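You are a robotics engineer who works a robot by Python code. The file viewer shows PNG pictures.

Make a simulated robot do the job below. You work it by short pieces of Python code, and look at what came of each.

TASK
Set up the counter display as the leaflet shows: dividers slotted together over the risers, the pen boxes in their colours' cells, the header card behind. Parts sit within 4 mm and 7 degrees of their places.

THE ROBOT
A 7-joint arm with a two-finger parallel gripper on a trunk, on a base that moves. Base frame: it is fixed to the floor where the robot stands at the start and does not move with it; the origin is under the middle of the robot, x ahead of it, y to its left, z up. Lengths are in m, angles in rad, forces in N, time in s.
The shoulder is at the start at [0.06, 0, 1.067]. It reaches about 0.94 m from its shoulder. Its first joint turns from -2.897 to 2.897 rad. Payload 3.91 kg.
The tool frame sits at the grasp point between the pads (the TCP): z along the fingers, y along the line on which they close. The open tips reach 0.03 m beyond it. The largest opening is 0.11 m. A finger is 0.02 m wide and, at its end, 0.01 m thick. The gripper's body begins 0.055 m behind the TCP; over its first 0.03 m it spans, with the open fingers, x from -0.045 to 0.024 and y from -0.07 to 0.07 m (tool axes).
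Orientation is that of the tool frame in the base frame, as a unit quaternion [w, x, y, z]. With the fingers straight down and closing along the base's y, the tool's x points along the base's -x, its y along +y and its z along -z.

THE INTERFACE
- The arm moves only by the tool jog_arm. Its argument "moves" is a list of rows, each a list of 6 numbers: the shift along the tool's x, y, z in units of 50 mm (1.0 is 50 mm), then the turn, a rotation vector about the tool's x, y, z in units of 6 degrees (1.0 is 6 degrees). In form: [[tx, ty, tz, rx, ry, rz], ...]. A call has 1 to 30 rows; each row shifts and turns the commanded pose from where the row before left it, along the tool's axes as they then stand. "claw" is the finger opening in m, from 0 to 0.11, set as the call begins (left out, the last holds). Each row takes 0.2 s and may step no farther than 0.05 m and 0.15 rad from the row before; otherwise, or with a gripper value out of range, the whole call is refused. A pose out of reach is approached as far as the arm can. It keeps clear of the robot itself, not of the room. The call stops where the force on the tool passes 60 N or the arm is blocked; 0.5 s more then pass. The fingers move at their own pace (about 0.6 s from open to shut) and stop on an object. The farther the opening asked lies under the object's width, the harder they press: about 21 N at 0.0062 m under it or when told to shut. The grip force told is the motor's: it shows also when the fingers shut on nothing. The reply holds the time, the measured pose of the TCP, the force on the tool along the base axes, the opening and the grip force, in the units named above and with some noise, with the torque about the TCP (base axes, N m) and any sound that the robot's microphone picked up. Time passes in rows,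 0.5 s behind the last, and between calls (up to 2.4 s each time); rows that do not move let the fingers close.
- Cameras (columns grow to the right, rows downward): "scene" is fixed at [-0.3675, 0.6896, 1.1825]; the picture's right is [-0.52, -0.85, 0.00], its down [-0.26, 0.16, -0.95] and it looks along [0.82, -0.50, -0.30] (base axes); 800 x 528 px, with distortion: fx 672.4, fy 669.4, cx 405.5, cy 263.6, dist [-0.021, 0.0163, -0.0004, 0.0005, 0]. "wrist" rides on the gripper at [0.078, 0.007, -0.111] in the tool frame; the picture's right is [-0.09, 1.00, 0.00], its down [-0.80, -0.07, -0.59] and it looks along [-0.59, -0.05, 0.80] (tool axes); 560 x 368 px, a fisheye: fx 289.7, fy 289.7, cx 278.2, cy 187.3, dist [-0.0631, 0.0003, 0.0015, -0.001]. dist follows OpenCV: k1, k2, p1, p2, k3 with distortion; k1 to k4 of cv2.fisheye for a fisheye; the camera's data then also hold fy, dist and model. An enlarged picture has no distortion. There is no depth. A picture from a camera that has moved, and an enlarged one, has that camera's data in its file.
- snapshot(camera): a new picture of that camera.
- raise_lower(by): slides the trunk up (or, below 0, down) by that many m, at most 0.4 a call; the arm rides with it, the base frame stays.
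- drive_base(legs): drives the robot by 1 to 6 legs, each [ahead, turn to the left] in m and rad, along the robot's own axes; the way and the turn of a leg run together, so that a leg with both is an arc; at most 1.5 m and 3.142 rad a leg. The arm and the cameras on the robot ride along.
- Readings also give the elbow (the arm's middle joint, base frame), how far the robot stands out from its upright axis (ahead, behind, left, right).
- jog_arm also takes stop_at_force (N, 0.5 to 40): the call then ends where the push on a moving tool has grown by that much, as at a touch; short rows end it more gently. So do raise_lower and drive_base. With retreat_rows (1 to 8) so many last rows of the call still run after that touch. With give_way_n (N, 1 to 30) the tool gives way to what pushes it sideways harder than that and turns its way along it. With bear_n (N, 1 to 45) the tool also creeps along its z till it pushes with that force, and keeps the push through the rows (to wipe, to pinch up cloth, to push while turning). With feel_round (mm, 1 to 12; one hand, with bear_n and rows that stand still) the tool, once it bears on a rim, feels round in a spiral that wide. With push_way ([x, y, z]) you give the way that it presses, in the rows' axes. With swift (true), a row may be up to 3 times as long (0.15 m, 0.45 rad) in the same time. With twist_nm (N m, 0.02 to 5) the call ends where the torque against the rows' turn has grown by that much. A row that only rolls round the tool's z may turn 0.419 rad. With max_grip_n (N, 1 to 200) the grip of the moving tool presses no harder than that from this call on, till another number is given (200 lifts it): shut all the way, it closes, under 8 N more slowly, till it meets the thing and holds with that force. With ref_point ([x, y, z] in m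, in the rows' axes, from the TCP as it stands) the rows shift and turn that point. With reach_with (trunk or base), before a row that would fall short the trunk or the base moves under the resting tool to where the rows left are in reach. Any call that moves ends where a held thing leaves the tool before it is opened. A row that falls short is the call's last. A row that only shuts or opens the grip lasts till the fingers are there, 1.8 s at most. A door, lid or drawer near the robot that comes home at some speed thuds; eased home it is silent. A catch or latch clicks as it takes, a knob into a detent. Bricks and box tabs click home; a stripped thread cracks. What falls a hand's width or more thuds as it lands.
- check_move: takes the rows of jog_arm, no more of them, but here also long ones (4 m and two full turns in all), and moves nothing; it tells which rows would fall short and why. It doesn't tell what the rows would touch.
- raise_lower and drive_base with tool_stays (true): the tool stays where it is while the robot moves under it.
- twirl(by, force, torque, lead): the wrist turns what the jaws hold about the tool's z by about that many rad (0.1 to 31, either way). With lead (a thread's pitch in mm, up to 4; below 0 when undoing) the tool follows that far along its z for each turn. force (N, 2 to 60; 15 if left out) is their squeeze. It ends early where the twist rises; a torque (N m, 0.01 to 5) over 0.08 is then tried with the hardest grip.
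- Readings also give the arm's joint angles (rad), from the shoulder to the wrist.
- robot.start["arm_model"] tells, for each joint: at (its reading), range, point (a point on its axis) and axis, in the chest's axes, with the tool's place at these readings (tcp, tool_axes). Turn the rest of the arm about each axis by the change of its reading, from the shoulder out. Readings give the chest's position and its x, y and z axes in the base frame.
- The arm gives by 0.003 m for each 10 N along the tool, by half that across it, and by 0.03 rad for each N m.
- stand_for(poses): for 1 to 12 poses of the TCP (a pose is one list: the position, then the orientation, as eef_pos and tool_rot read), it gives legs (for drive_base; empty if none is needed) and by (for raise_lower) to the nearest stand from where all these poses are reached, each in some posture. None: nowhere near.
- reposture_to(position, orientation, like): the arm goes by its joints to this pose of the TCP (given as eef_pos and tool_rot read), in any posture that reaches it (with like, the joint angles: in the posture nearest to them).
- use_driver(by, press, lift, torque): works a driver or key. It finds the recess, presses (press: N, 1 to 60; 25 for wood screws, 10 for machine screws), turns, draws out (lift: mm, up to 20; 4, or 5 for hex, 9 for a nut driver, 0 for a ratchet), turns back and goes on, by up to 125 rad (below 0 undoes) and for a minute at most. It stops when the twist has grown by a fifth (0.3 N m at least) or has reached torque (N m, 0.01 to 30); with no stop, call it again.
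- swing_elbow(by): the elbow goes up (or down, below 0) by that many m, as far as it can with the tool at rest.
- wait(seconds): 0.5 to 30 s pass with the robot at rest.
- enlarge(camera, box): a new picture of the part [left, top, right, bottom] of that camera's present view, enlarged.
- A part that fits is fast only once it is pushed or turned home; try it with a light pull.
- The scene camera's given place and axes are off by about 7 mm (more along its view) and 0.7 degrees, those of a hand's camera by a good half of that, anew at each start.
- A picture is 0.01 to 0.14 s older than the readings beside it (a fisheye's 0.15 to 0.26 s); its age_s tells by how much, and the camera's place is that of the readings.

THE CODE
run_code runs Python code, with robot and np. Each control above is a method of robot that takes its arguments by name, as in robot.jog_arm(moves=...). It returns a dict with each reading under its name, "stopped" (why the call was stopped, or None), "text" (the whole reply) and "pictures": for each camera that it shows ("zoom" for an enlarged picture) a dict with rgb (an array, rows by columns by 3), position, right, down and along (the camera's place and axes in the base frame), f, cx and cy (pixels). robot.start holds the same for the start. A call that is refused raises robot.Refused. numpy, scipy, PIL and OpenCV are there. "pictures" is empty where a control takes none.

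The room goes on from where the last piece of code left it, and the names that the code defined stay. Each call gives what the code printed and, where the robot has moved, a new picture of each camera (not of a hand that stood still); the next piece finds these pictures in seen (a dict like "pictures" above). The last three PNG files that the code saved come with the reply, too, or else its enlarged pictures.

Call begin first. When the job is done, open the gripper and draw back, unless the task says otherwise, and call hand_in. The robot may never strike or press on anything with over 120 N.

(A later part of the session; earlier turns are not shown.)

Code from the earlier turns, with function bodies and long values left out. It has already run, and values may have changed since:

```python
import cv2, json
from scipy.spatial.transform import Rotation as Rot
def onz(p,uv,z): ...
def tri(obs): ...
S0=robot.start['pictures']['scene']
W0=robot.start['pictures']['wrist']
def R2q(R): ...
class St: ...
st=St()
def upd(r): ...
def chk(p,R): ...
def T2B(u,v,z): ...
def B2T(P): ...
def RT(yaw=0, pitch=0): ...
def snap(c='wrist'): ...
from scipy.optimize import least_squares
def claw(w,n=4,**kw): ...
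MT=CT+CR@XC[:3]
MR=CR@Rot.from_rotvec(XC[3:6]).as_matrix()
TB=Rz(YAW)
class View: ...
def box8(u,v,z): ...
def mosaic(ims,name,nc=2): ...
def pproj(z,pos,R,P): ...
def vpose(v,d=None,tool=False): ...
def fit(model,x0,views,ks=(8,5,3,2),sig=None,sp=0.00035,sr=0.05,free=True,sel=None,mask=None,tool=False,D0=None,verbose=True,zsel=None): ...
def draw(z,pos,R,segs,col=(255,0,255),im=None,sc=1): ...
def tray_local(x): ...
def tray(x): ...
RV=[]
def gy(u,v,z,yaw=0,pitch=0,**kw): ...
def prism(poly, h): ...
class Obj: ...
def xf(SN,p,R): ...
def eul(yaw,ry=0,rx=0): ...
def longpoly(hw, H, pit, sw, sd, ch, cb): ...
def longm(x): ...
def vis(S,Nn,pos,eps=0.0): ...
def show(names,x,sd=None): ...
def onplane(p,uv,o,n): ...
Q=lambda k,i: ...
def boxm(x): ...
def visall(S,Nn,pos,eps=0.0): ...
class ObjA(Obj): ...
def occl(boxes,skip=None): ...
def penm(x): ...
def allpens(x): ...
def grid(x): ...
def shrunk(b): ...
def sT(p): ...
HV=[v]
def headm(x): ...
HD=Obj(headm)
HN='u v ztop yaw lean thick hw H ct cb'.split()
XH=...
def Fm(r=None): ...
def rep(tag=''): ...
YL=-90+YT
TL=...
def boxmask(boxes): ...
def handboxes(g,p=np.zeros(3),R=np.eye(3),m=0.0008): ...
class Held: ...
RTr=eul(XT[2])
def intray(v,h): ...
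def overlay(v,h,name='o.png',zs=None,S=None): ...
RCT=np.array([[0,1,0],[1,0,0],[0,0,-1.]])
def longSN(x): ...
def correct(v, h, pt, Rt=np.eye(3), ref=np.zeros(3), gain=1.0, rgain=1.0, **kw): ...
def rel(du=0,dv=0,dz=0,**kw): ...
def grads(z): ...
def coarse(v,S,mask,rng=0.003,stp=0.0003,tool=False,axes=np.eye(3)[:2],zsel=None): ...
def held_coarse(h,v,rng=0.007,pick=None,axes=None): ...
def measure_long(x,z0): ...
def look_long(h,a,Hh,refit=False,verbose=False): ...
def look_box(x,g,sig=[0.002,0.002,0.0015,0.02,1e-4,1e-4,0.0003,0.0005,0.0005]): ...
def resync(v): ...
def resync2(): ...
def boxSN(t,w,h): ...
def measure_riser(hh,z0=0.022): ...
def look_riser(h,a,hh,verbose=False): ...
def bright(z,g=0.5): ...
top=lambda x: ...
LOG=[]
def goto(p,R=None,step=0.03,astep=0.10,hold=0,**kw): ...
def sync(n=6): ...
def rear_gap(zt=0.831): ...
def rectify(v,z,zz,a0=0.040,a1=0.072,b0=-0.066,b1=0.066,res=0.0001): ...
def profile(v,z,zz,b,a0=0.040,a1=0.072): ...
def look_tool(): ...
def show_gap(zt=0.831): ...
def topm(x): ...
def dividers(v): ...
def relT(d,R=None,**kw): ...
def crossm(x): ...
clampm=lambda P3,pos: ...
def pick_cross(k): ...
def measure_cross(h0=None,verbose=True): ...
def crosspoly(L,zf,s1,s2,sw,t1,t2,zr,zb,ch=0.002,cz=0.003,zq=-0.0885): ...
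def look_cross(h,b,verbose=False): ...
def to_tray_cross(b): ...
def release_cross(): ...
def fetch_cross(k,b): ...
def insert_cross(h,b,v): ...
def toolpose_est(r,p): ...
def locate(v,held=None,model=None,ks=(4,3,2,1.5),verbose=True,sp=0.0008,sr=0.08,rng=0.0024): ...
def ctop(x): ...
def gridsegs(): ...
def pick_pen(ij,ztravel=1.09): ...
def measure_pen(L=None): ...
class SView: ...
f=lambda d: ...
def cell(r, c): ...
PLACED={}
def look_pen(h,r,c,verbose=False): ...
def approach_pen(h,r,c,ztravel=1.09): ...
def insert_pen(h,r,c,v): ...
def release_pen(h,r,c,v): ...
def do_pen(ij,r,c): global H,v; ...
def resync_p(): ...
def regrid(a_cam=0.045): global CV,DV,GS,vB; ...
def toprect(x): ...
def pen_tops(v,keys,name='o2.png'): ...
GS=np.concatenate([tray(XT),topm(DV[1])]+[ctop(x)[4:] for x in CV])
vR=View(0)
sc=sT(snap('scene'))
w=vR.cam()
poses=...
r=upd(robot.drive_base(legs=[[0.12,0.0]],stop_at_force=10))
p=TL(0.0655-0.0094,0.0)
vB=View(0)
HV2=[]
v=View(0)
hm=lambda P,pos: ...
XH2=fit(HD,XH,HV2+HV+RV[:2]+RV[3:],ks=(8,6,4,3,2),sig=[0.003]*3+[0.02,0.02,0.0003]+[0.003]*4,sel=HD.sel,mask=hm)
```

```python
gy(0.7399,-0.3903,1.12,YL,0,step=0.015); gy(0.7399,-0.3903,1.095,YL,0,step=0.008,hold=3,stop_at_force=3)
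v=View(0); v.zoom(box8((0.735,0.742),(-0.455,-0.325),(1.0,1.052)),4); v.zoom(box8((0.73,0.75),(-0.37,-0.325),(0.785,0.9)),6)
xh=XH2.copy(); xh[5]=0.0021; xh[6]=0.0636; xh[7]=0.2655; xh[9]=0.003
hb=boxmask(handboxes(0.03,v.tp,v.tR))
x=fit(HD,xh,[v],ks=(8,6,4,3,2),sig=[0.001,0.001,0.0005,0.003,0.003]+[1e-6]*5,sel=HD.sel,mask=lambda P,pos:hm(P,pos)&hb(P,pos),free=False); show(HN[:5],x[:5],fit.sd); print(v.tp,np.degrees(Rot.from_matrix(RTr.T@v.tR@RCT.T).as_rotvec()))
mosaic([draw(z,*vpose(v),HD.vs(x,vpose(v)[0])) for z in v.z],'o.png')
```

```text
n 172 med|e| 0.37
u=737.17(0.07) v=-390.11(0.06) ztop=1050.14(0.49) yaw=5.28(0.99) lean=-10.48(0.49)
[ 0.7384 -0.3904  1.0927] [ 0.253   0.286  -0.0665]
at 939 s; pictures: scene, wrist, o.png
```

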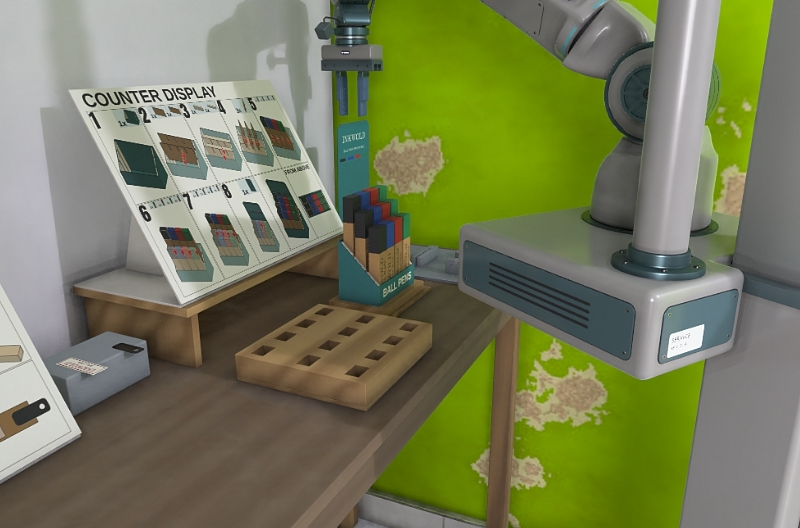

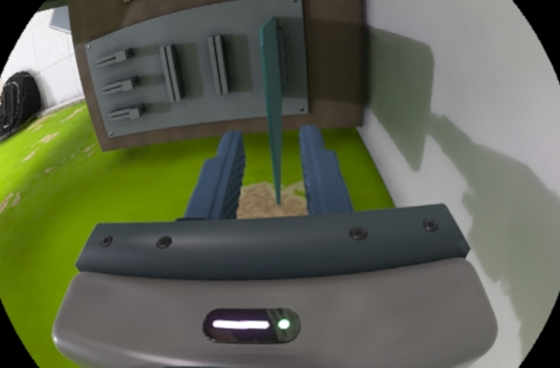

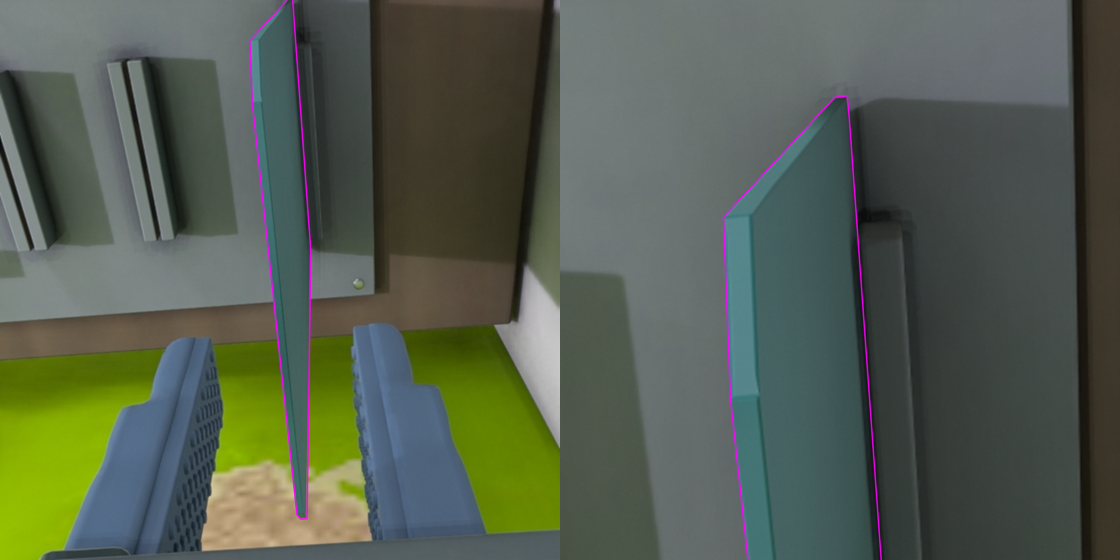

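```python
dR=Rot.from_rotvec(-0.8*Rot.from_matrix(v.tR@(RTr@RCT).T).as_rotvec()).as_matrix()
relT(np.array([0.7400,x[1],1.0402])-v.tp,TB@dR@TB.T@st.R,step=0.005,stop_at_force=3); rep('down')
v=View(0); print(v.tp,np.degrees(Rot.from_matrix(RTr.T@v.tR@RCT.T).as_rotvec()))
assert not st.r['stopped']
claw(0.016,3); claw(0.007,4); rep('near'); claw(0.0,8); rep('shut')
HH=0.2655
def headSN(): 
    hw,H_,ct,cb=0.0636,HH,0.010,0.002
    return prism([(-hw+cb,-H_),(hw-cb,-H_),(hw,-H_+0.003),(hw,-ct),(hw-ct,0),(-hw+ct,0),(-hw,-ct),(-hw,-H_+0.003)],0.00103)
def measure_head(p0=(0,0,-0.010)):
    h=Held(headSN(),p0,RCT,[0.0003,0.001,0.001,0.004,0.008,0.008],allv=True)
    v=View(0); v.zoom([[0.066,0,0.0],[0.03,0,-0.01],[0.066,0,0.256]],8,tool=True); v.zoom([[0.066,0,0.256],[-0.03,0,0.256],[0.02,0,-0.01]],6,tool=True)
    h.fit(v,ks=(10,6,4,2,1.5),verbose=False); b=h.p+h.R@[0,0,-HH]
    print('held p',(h.p*1000).round(2),'bottom',(b*1000).round(2),'rot',np.degrees(h.x[3:]).round(2),'sd',(fit.sd[:3]*1000).round(2),np.degrees(fit.sd[3:]).round(2),'med %.2f n %d'%(np.median(abs(fit.e)),len(fit.e)))
    return h,v
H,vh=measure_head(); ims=[draw(z,MT,MR,H.O.vs(H.x,MT)) for z in vh.z]
for i in range(5):
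    r=rel(0,0,0.011,step=0.002,stop_at_force=5,hold=2); rep('lift')
    if r['stopped']: break
H,vh=measure_head(); ims+=[draw(z,MT,MR,H.O.vs(H.x,MT)) for z in vh.z]; mosaic(ims,'o.png')
```

```text
down cmd [ 0.7415 -0.39    1.0425] meas [ 0.7388 -0.3904  1.0411] F [ 0.3  -0.27 -0.32] Tq [-0.02  0.03 -0.01] gap 0.0306 gf 0.0 stop None []
[ 0.7385 -0.3901  1.0407] [-0.2581  0.108  -0.5887]
near cmd [ 0.7415 -0.39    1.0425] meas [ 0.7398 -0.3905  1.0418] F [ 0.26  0.12 -0.26] Tq [ 0.    0.   -0.03] gap 0.007 gf 0.1 stop None []
shut cmd [ 0.7415 -0.39    1.0425] meas [ 0.7402 -0.3903  1.0418] F [0.38 0.22 0.61] Tq [ 0.   -0.05  0.04] gap 0.0012 gf 20.9 stop None []
held p [ -1.8    0.15 -10.02] bottom [ -2.29  -0.81 255.48] rot [-0.11  0.21  0.49] sd [0.13 0.26 0.95] [0.1  0.04 0.1 ] med 0.46 n 188
lift cmd [ 0.7415 -0.39    1.0535] meas [ 0.7398 -0.3903  1.0511] F [-0.41  0.06 -0.33] Tq [ 0.04 -0.03  0.  ] gap 0.0012 gf 21.0 stop None []
lift cmd [ 0.7415 -0.39    1.0645] meas [ 0.7411 -0.3916  1.062 ] F [0.06 0.07 0.37] Tq [-0.01 -0.01  0.05] gap 0.0012 gf 21.0 stop None []
lift cmd [ 0.7415 -0.39    1.0755] meas [ 0.7408 -0.3898  1.0723] F [0.13 0.31 0.03] Tq [ 0.02 -0.05  0.03] gap 0.0012 gf 20.7 stop None []
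lift cmd [ 0.7415 -0.39    1.0865] meas [ 0.7411 -0.3912  1.0828] F [-0.   -0.29 -0.27] Tq [0.03 0.04 0.01] gap 0.0012 gf 21.5 stop None []
lift cmd [ 0.7415 -0.39    1.0975] meas [ 0.7398 -0.3905  1.0946] F [-0.    0.05  0.08] Tq [-0.01  0.04  0.  ] gap 0.0012 gf 20.8 stop None []
held p [ 0.76  0.18 -9.65] bottom [  0.12   0.92 255.84] rot [-0.14 -0.16  0.29] sd [0.14 0.19 0.92] [0.08 0.03 0.12] med 0.21 n 148
at 955 s; pictures: scene, wrist, o.png
```

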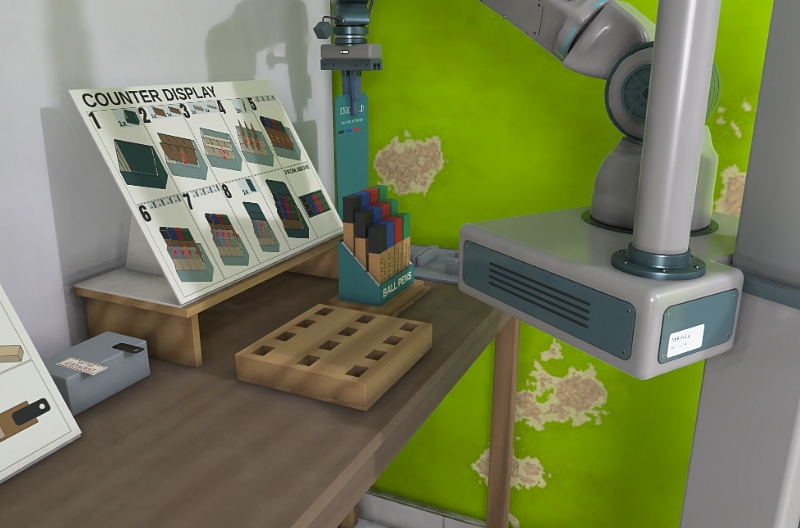

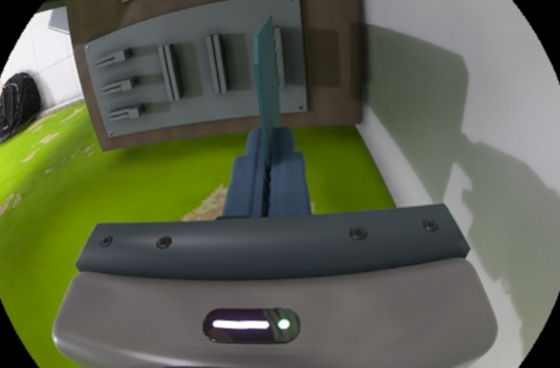

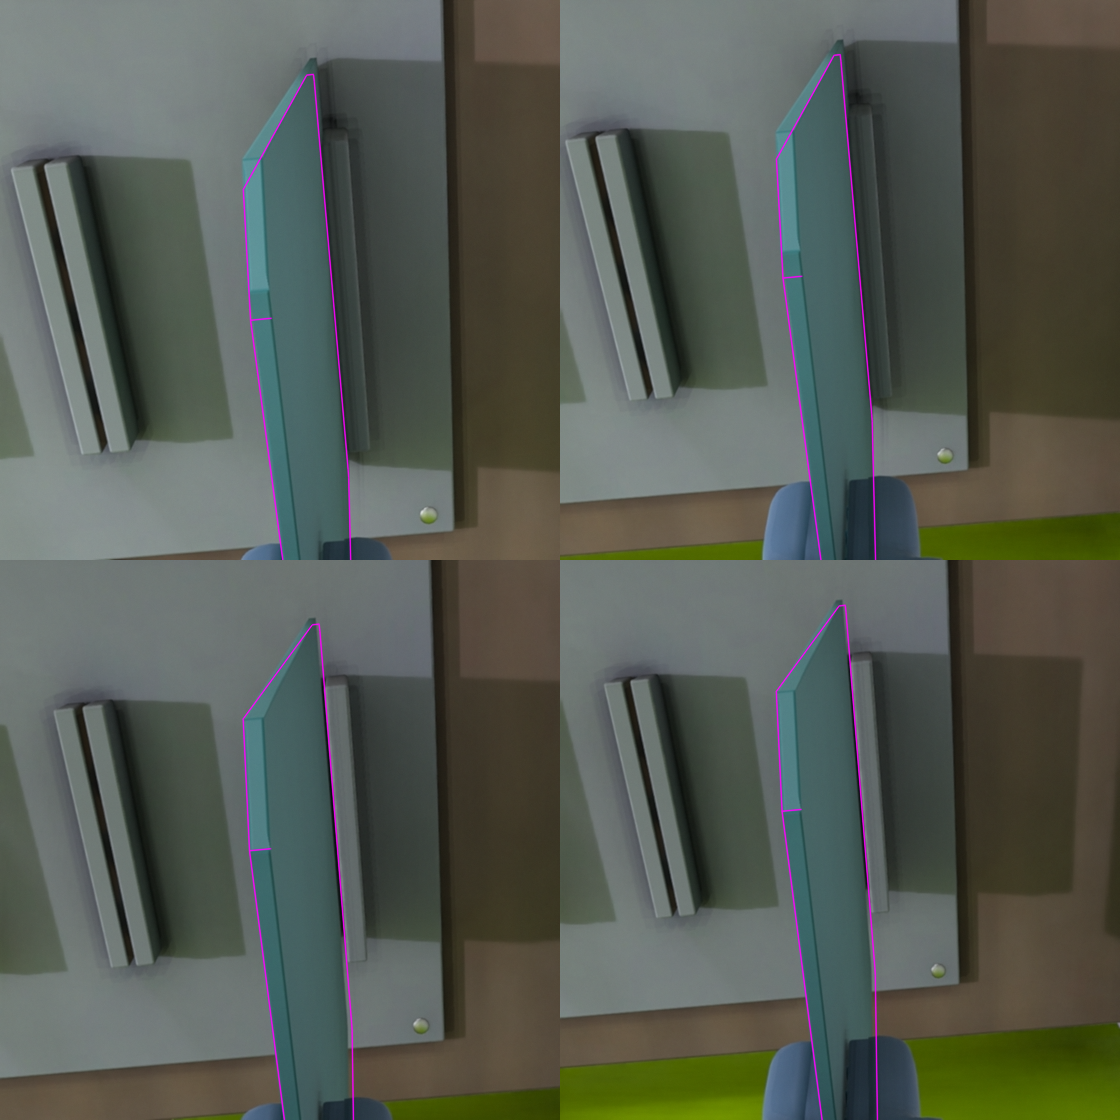

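```python
print(TL(0.0656), TL(0.080))
for p in [(0.7415,-0.39,1.17),(0.612,-0.39,1.17),(0.612,-0.156,1.17),(0.5974,-0.156,1.04)]:
    print(p, chk(T2B(*p),RT(YL))[:200])
gy(0.7415,-0.39,1.175,YL,step=0.02,hold=2); rep()
gy(0.612,-0.39,1.175,YL,step=0.02,hold=2); rep()
```

```text
[ 0.5974 -0.1561  0.    ] [ 0.6118 -0.156   0.    ]
(0.7415, -0.39, 1.17) every row is in reach
(0.612, -0.39, 1.17) every row is in reach
(0.612, -0.156, 1.17) every row is in reach
(0.5974, -0.156, 1.04) every row is in reach
 cmd [ 0.7415 -0.39    1.175 ] meas [ 0.7411 -0.3908  1.1706] F [-0.21  0.46  0.47] Tq [ 0.01 -0.01 -0.02] gap 0.0012 gf 21.2 stop None []
 cmd [ 0.612 -0.39   1.175] meas [ 0.6113 -0.3902  1.1711] F [-0.54 -0.11 -0.31] Tq [ 0.02 -0.    0.02] gap 0.0012 gf 21.1 stop None []
at 958 s; pictures: scene, wrist
```

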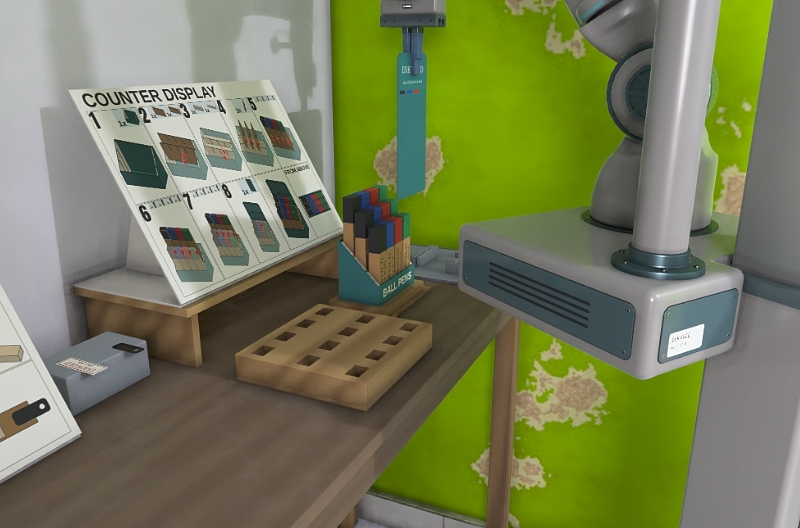

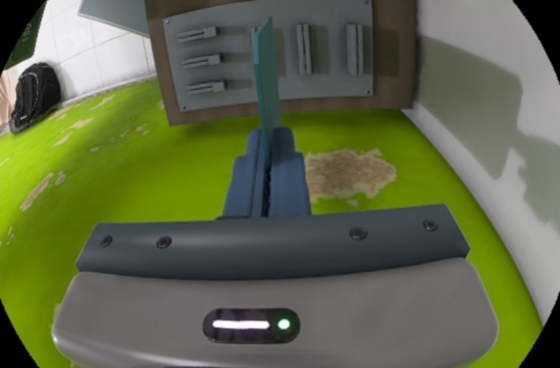

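```python
upd(robot.wait(seconds=0.5)); d=st.mp-st.p; print((B2T(d)*1000).round(1)); st.p=st.mp.copy(); LOG.clear()
gy(0.612,-0.30,1.175,YL,step=0.02,hold=2); rep()
v=View(0.5)
z0=v.zoom([[0.066,0,0.0],[0.03,0,-0.01],[0.066,0,0.256]],8,tool=True)
z1=v.zoom([[0.066,0,0.256],[-0.066,0,0.256],[0.066,0,0.2]],10,tool=True)
z2=v.zoom([[0.066,0,0.256],[0.056,0,0.256]],25,tool=True)
z3=v.zoom([[0.066,0,0.0],[0.05,0,-0.01]],25,tool=True)
mosaic([bright(z,0.7) for z in v.z],'a.png')
print([z['f'] for z in v.z])
```

```text
[-0.7 -0.1 -3.9]
 cmd [ 0.612 -0.3    1.175] meas [ 0.6114 -0.301   1.177 ] F [ 0.21  0.12 -0.3 ] Tq [ 0.01 -0.01  0.03] gap 0.0012 gf 21.0 stop None []
[994.8, 1068.4, 2089.1, 1241.9]
at 961 s; pictures: scene, wrist, a.png
```

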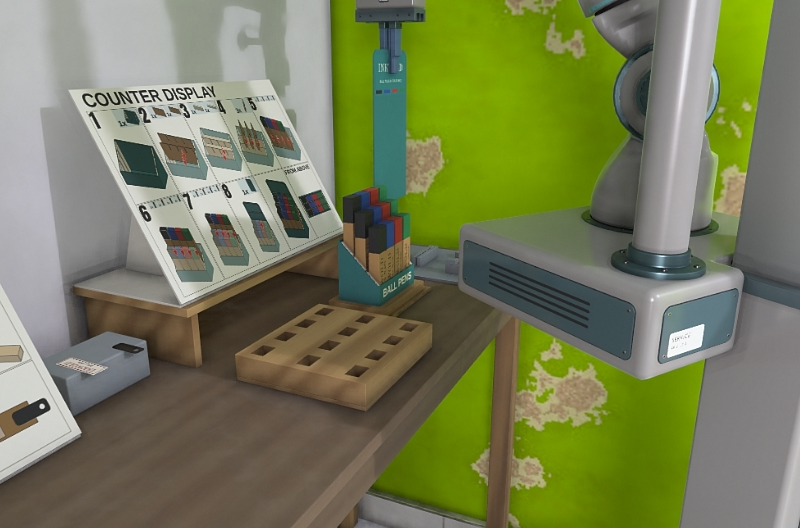

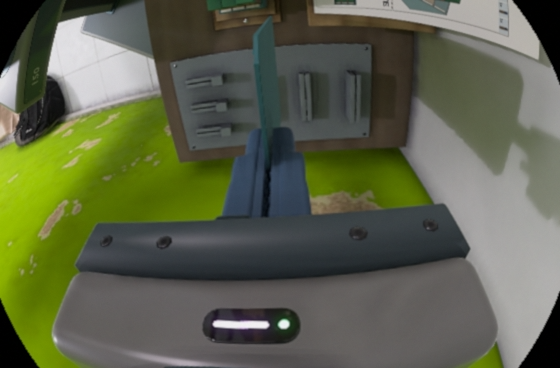

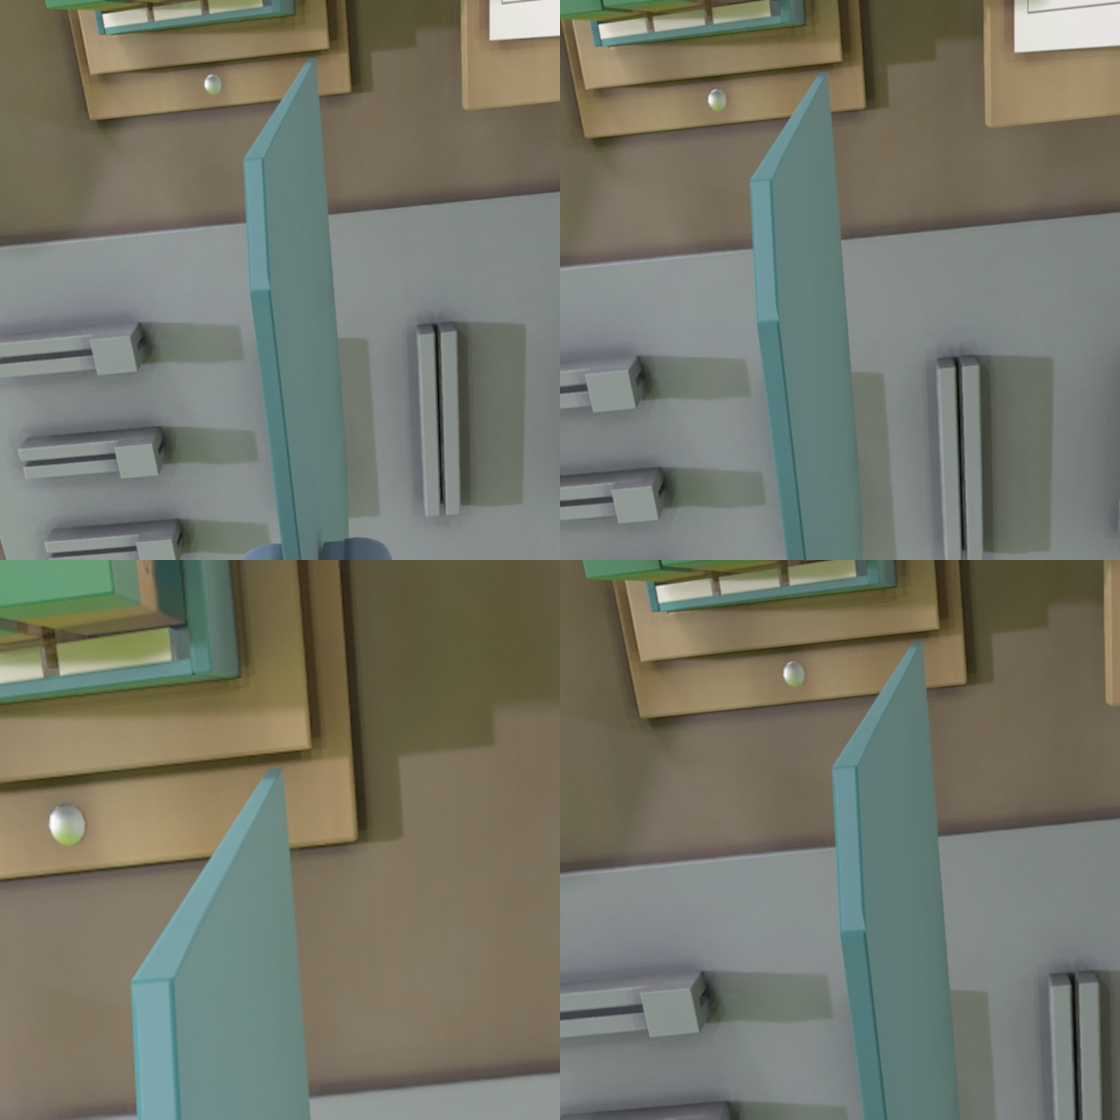

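```python
hw=0.0636
# card frame: x = thickness dir (tool y), y = width dir (tool x), z up
def cardpts(x):
    R=Rot.from_rotvec(x[3:6]).as_matrix()@RCT; p=x[:3]
    return lambda q: p+np.array(q)@R.T
obs=[(2,(-0.00103,hw,-0.010),(134,421)),(2,(0.00103,hw,-0.010),(174,420)),
     (3,(-0.00103,hw,-0.010),(274,207)),(3,(0.00103,hw,-0.010),(297,207)),
     (3,(-0.00103,hw-0.010,0),(281,372)),(3,(0.00103,hw-0.010,0),(305,371)),
     (2,(-0.00103,hw,-HH+0.003),(270,210)),(2,(0.00103,hw,-HH+0.003),(282,209))]
def f(x):
    c=cardpts(x); e=[pproj(v.z[j],MT,MR,c(q))-np.array(uv) for j,q,uv in obs]
    return np.r_[np.ravel(e),(x[:3]-[0,0,-0.010])/[0.002,0.0003,0.002],x[3:]/0.01]
s=least_squares(f,np.r_[0,0,-0.010,0,0,0],x_scale=0.001); print((s.x[:3]*1000).round(2),np.degrees(s.x[3:]).round(2),s.fun.round(1))
R0=Rot.from_rotvec(s.x[3:]).as_matrix()@RCT
H=Held(headSN(),s.x[:3],R0,[0.001,0.001,0.001,0.008,0.008,0.008],allv=False)
H.fit(v,ks=(3,2,1.5,1.2))
print('p',(H.p*1000).round(2),'bottom',((H.p+H.R@[0,0,-HH])*1000).round(2), 'near bottom',((H.p+H.R@[0,hw,-HH])*1000).round(2),'far',((H.p+H.R@[0,-hw,-HH])*1000).round(2),np.median(abs(fit.e)),len(fit.e))
mosaic([draw(bright(z,0.7),MT,MR,H.O.vs(H.x,MT)) for z in v.z],'a.png')
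```

```text
[ 0.48 -0.22 -8.55] [0.01 0.23 0.13] [-1.9  1.7  1.6 -1.2 -1.4  1.1  1.5 -1.3 -1.   0.3  1.4 -0.9 -1.1  0.2  1.1 -0.2  0.2 -0.7  0.7  0.   0.4  0.2]
n 380 med|e| 0.18
held [ 0.08  0.09 -0.11] [0.03 0.02 0.14] sd [0.1  0.11 0.97] [0.03 0.02 0.05]
p [ 0.57 -0.14 -8.44] bottom [  1.79  -0.26 257.06] near bottom [ 65.39  -0.27 256.76] far [-61.81  -0.25 257.35] 0.17530786886103567 380
at 961 s; pictures: a.png
```

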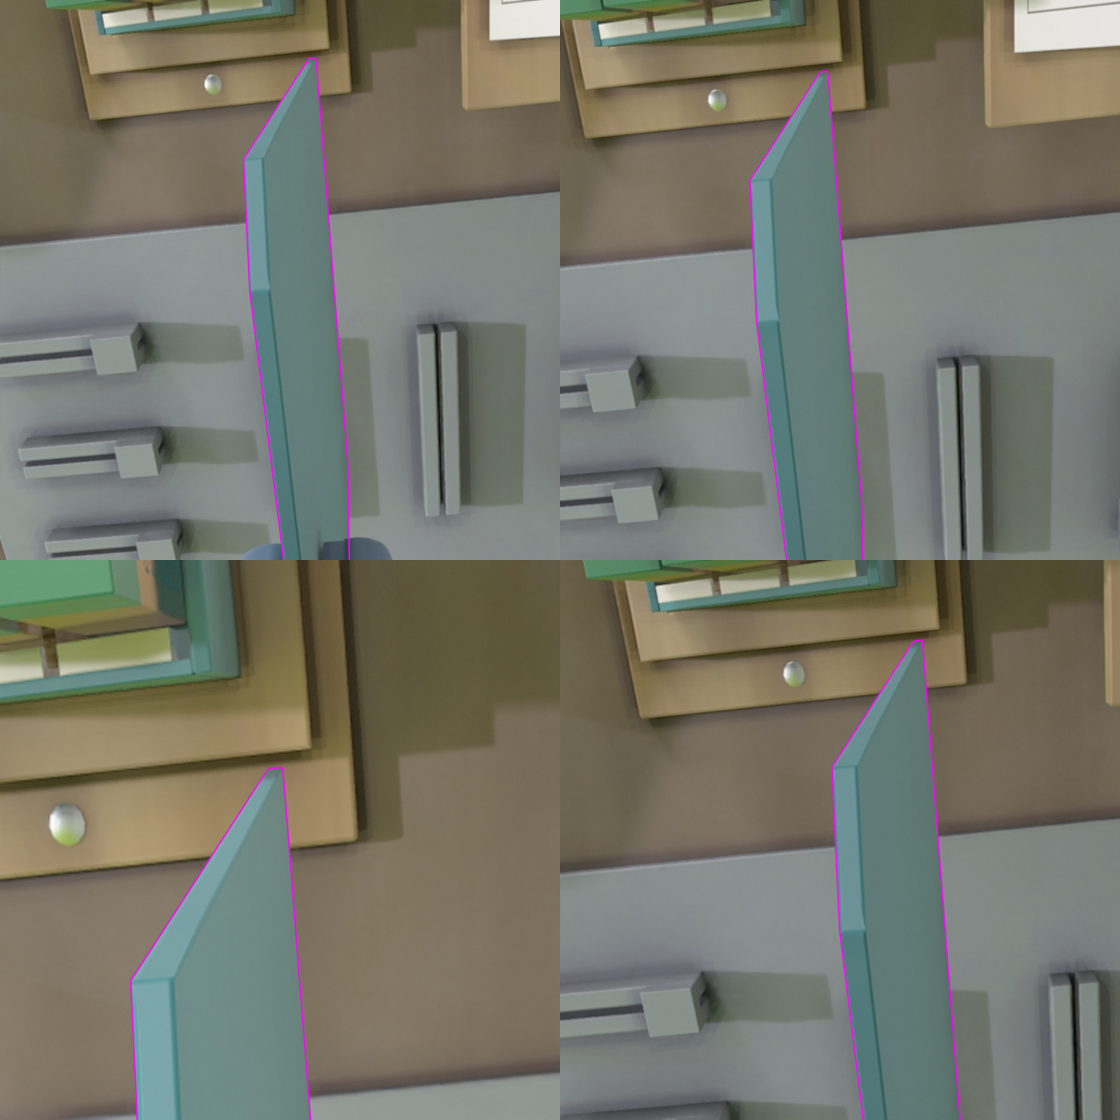

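```python
u,vv,_=TL(0.080,-0.0018)
gy(u,vv,1.175,YL,step=0.02,hold=2); rep()
def look(ov=True,name='o.png'):
    v=View(0.5)
    v.zoom(box8((0.560,0.61),(-0.13,-0.085),(0.86,0.905)),6)
    v.zoom(box8((0.560,0.61),(-0.228,-0.17),(0.86,0.905)),6)
    v.zoom(box8((0.47,0.61),(-0.228,-0.085),(0.835,0.90)),4)
    locate(v,H,model=GS)
    p,R=intray(v,H)
    for n,q in (('top',[0,0,0]),('bot',[0,0,-HH]),('botL',[0,hw,-HH]),('botR',[0,-hw,-HH])): print(n,((p+R@q)*1000).round(2),end='  ')
    print('rot',np.degrees(Rot.from_matrix(R).as_rotvec()).round(2))
    if ov: overlay(v,H,name,S=GS)
    return v
v=look()
mosaic([bright(z,0.7) for z in v.z],'a.png')
```

```text
cmd [ 0.6118 -0.1578  1.175 ] meas [ 0.6132 -0.1586  1.1787] F [-0.28  0.02 -0.38] Tq [ 0.01 -0.03 -0.01] gap 0.0012 gf 21.0 stop None []
coarse [ 0.3 -0.3 -0. ] cam delta [0.24 0.01 0.04] [-0.01 -0.01  0.01] [232.     0.34   0.72]
top [  80.76   -1.49 1186.72]  bot [ 79.51   0.72 921.23]  botL [ 80.14  64.32 921.76]  botR [ 78.89 -62.87 920.71]  rot [ 0.48  0.27 -0.56]
at 963 s; pictures: scene, wrist, o.png, a.png
```

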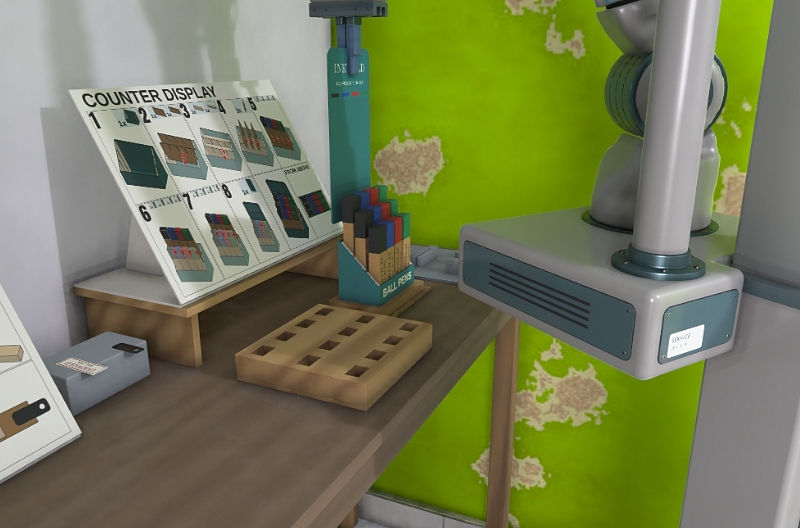

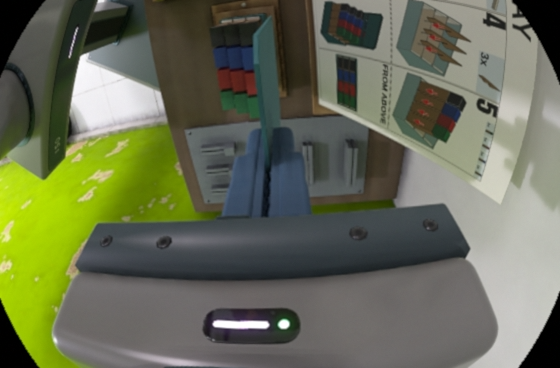

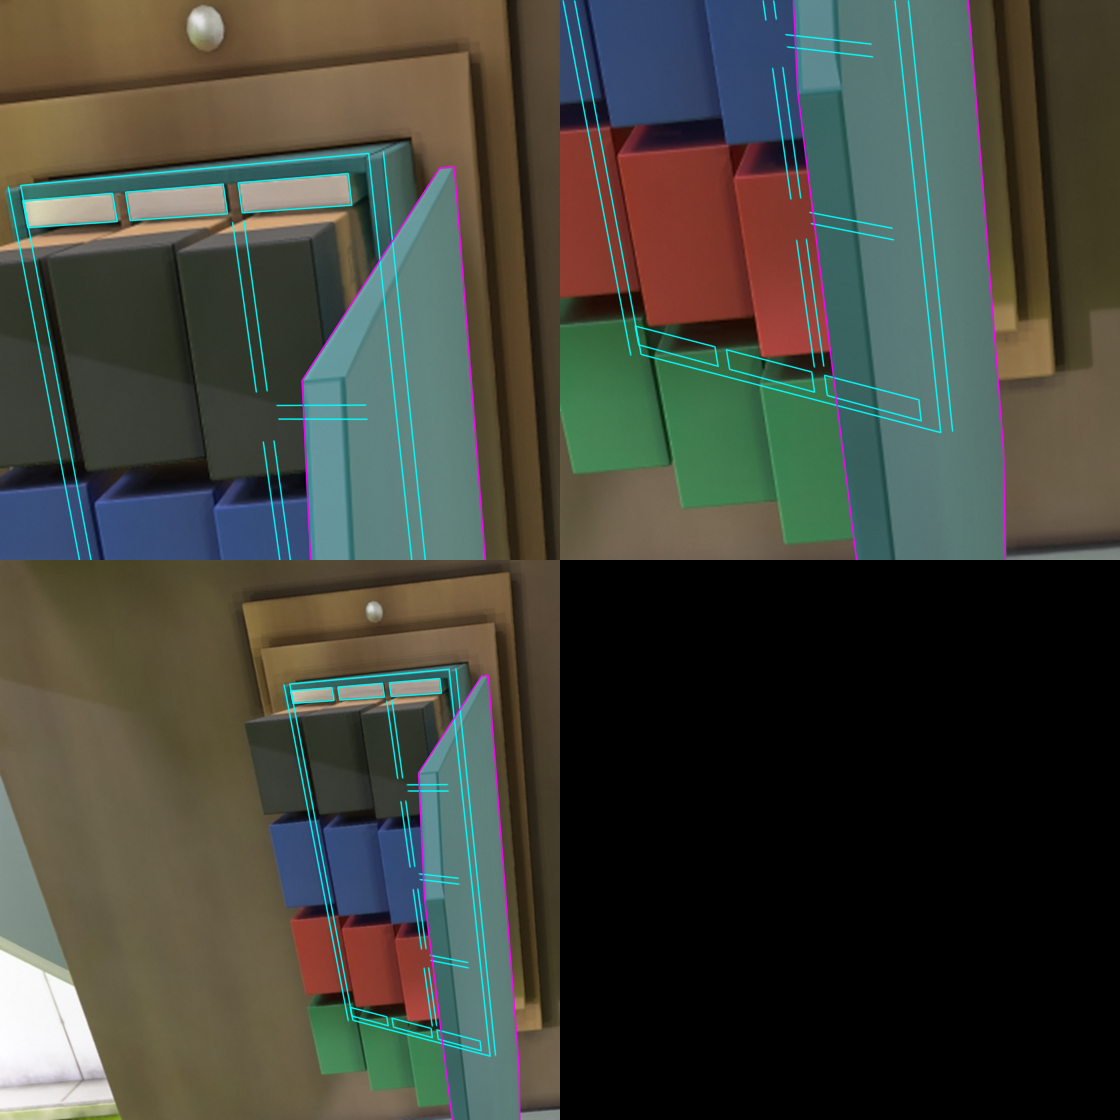

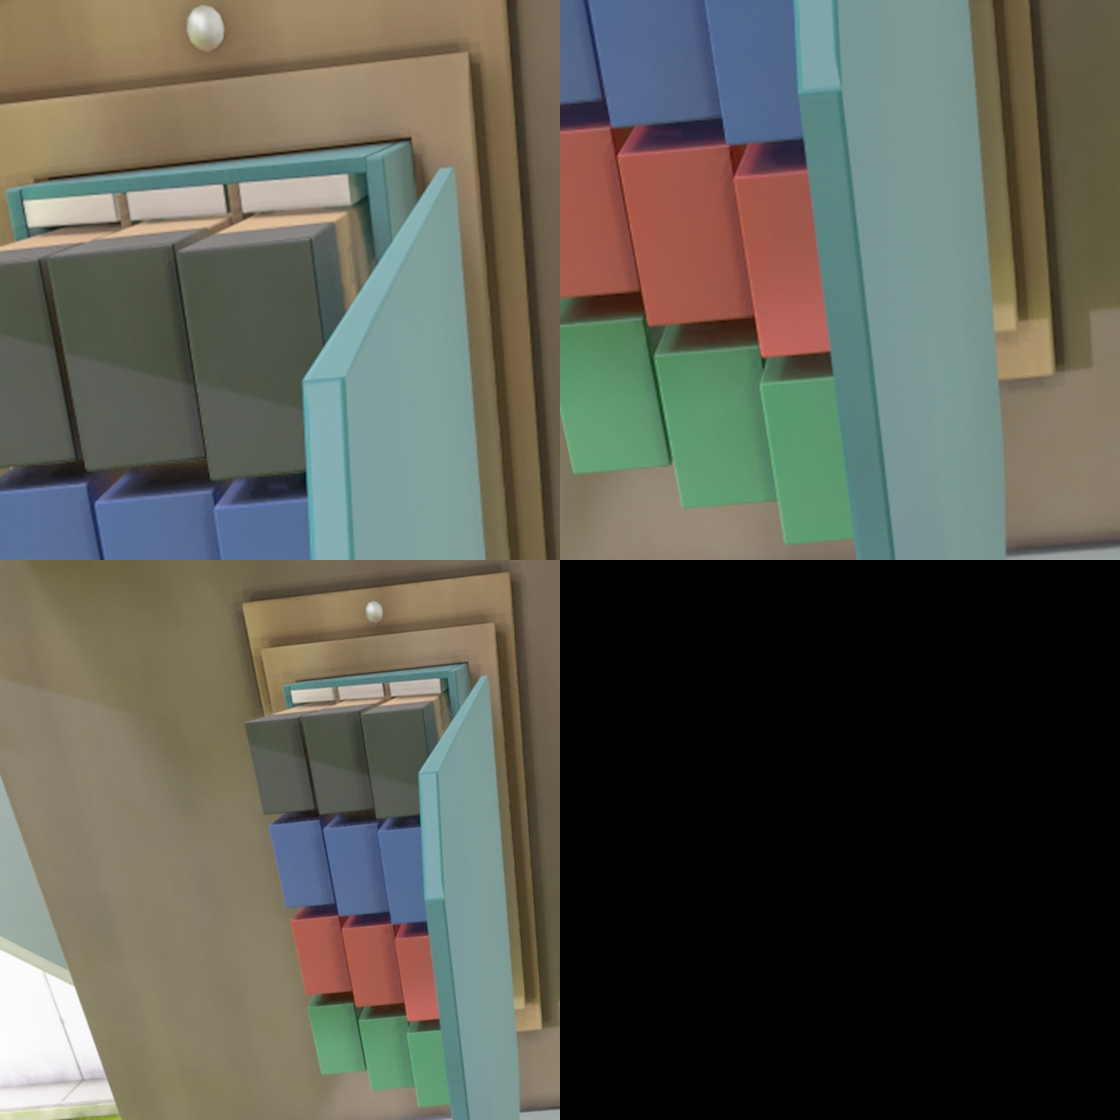

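```python
correct(v,H,[0.069,0,0.906],ref=[0,0,-HH],rgain=0.75,step=0.004); rep()
v=look()
```

```text
cmd [ 0.6004 -0.157   1.1598] meas [ 0.6015 -0.1565  1.1618] F [-0.48  0.25 -0.34] Tq [-0.01 -0.01  0.  ] gap 0.0012 gf 20.4 stop None []
coarse [0.3 0.6 0. ] cam delta [0.19 0.07 0.02] [ 0.05 -0.02 -0.04] [219.     0.32   0.66]
top [  69.01    0.76 1170.32]  bot [ 68.52   0.65 904.82]  botL [ 68.59  64.25 904.79]  botR [ 68.45 -62.95 904.84]  rot [-0.02  0.11 -0.06]
at 965 s; pictures: scene, wrist, o.png
```

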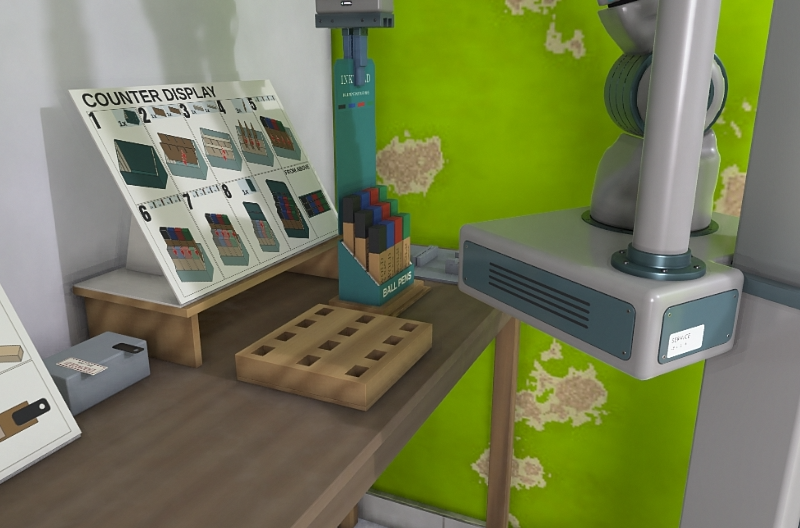

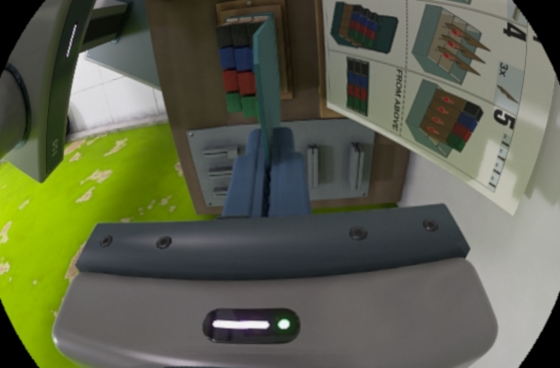

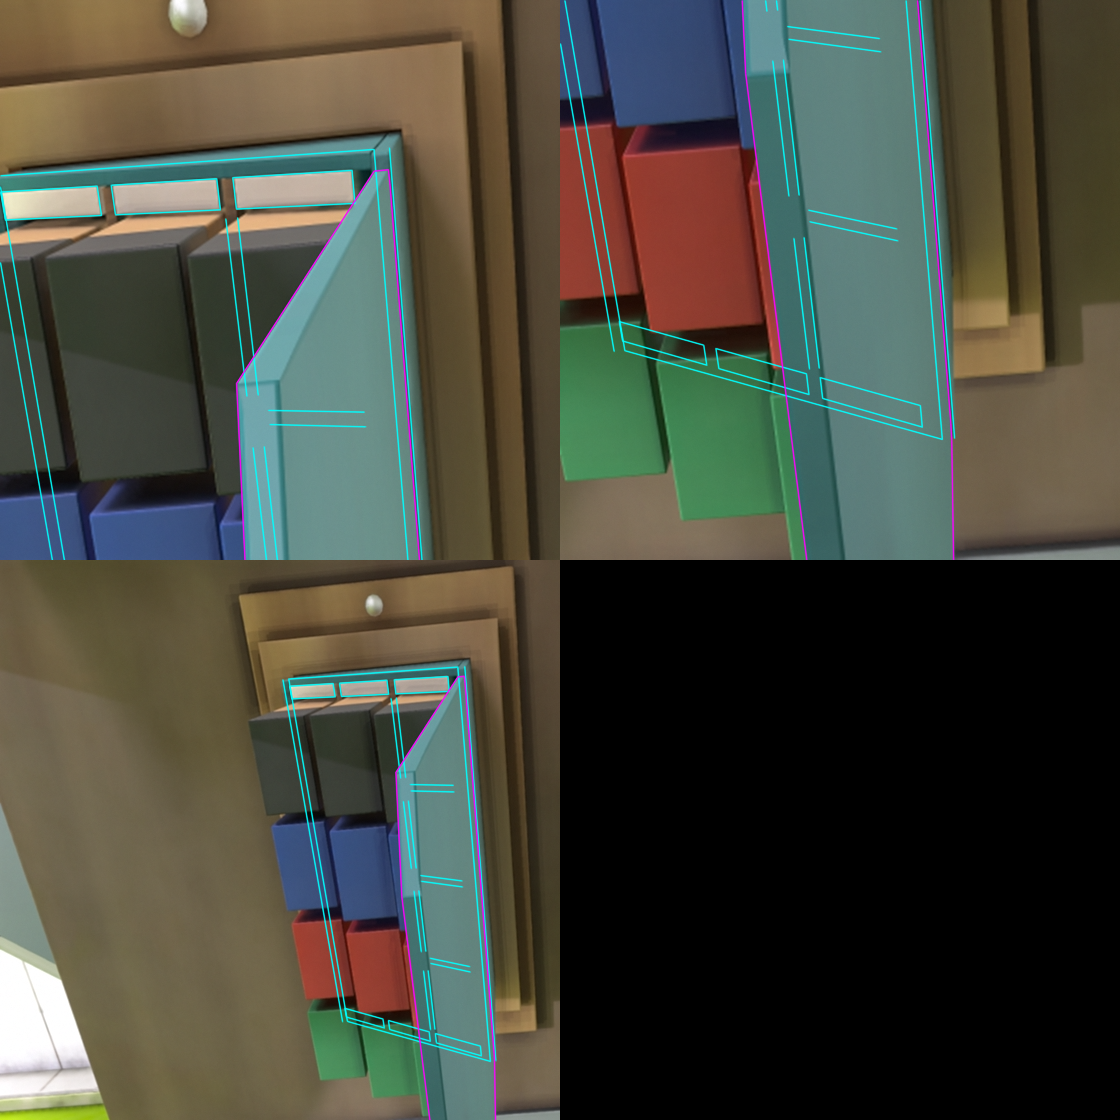

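```python
rel(-0.0027,-0.0005,-0.0035,step=0.0015); rep()
v=look()
z=v.zoom(box8((0.587,0.605),(-0.10,-0.085),(0.895,0.90)),6)
mosaic([cv2.resize(bright(z,0.7)['rgb'],(560,560)),draw(bright(z,0.7),*vpose(v),GS,(0,255,255))],'a.png')
```

```text
cmd [ 0.5977 -0.1575  1.1563] meas [ 0.599  -0.1582  1.1589] F [-0.27 -0.   -0.43] Tq [ 0.01  0.02 -0.02] gap 0.0012 gf 21.1 stop None []
coarse [-0.3  0.3 -0. ] cam delta [-0.24  0.12  0.04] [0.03 0.01 0.01] [299.     0.36   0.73]
top [  66.63   -0.74 1166.34]  bot [ 66.04  -0.51 900.84]  botL [ 66.06  63.09 900.9 ]  botR [ 66.03 -64.11 900.79]  rot [ 0.05  0.13 -0.01]
at 967 s; pictures: scene, wrist, o.png, a.png
```

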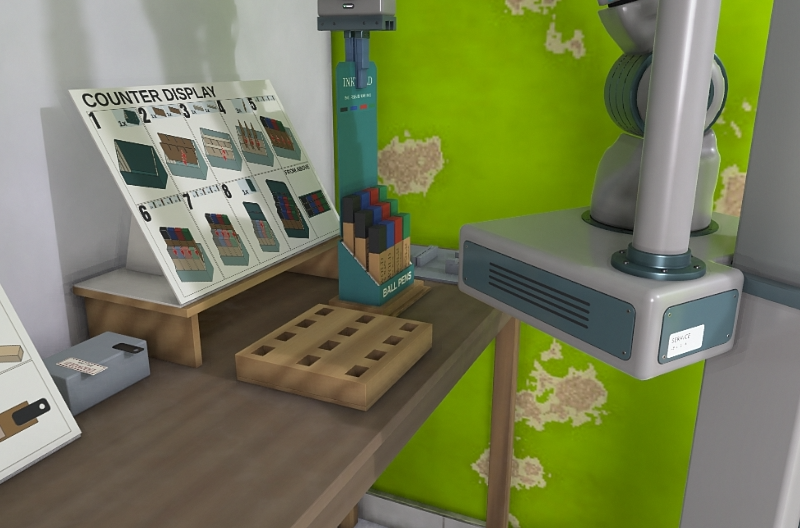

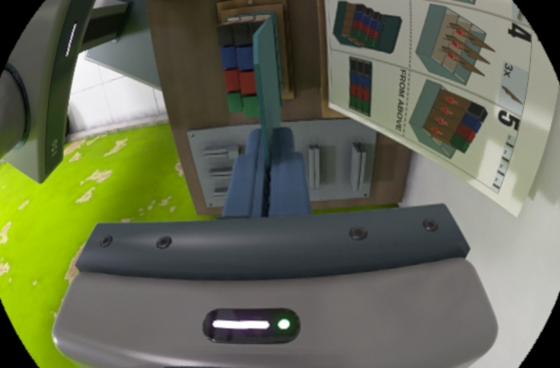

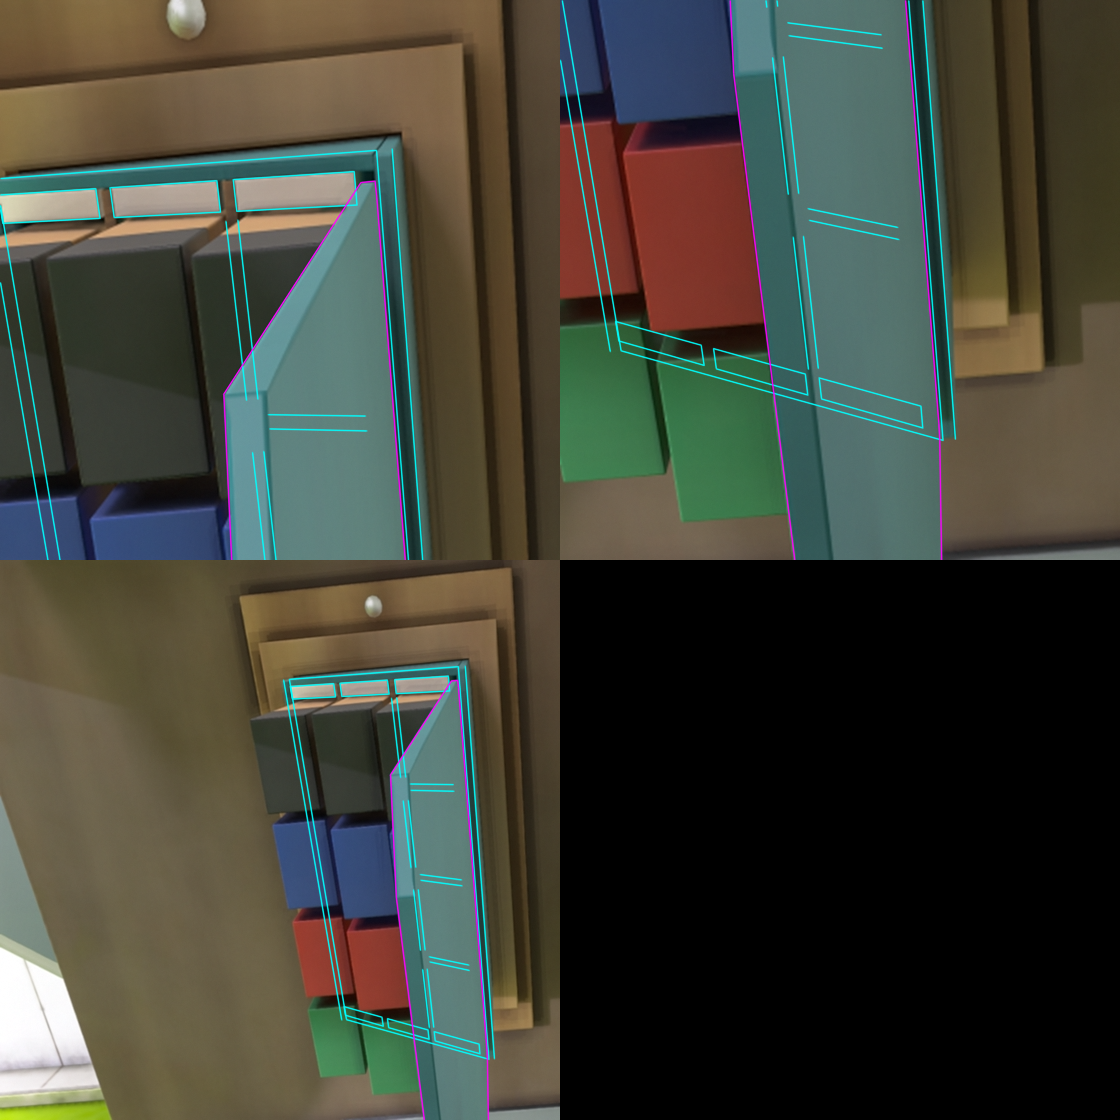

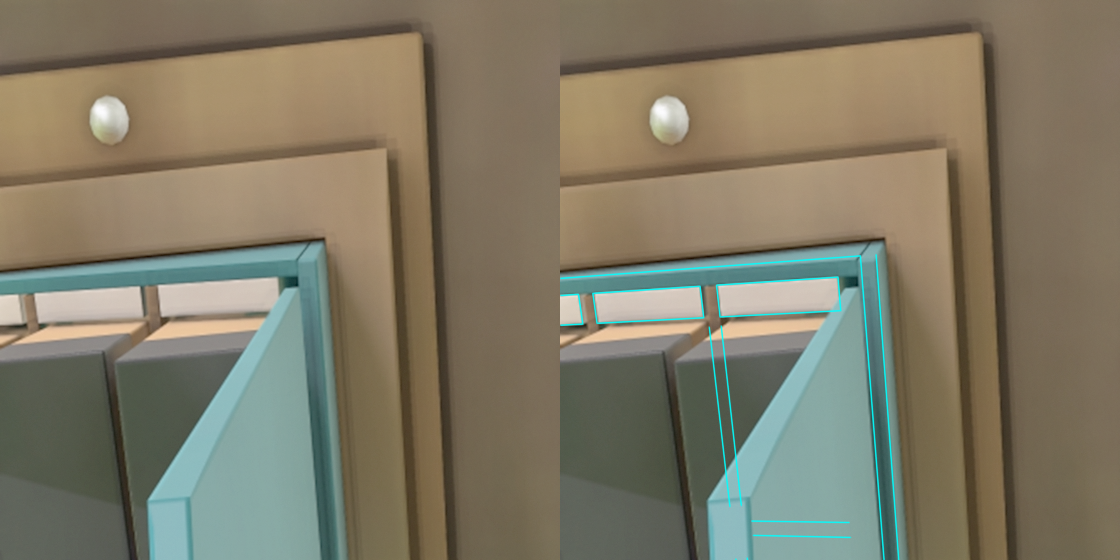

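```python
rel(-0.0004,0.0002,-0.0012,step=0.001); rep()
v=look(False)
p,R=intray(v,H); b=p+R@[0,0,-HH]
if 0.0650<b[0]<0.0660 and abs(b[1])<0.0008:
    rel(0,0,-0.010,step=0.0012,stop_at_force=2.0); rep()
    v=look()
```

```text
cmd [ 0.5973 -0.1573  1.1551] meas [ 0.599  -0.1574  1.1575] F [-0.55 -0.01 -0.33] Tq [-0.01  0.03 -0.01] gap 0.0012 gf 21.3 stop None []
coarse [0.  0.3 0. ] cam delta [ 0.01 -0.13  0.02] [ 0.05 -0.01 -0.04] [297.     0.38   0.73]
top [  66.75   -0.29 1165.43]  bot [ 66.2   -0.36 899.93]  botL [ 66.22  63.24 899.91]  botR [ 66.17 -63.96 899.95]  rot [-0.02  0.12 -0.02]
at 969 s; pictures: scene, wrist, 1649_zoom.png, 1650_zoom.png, 1651_zoom.png
```

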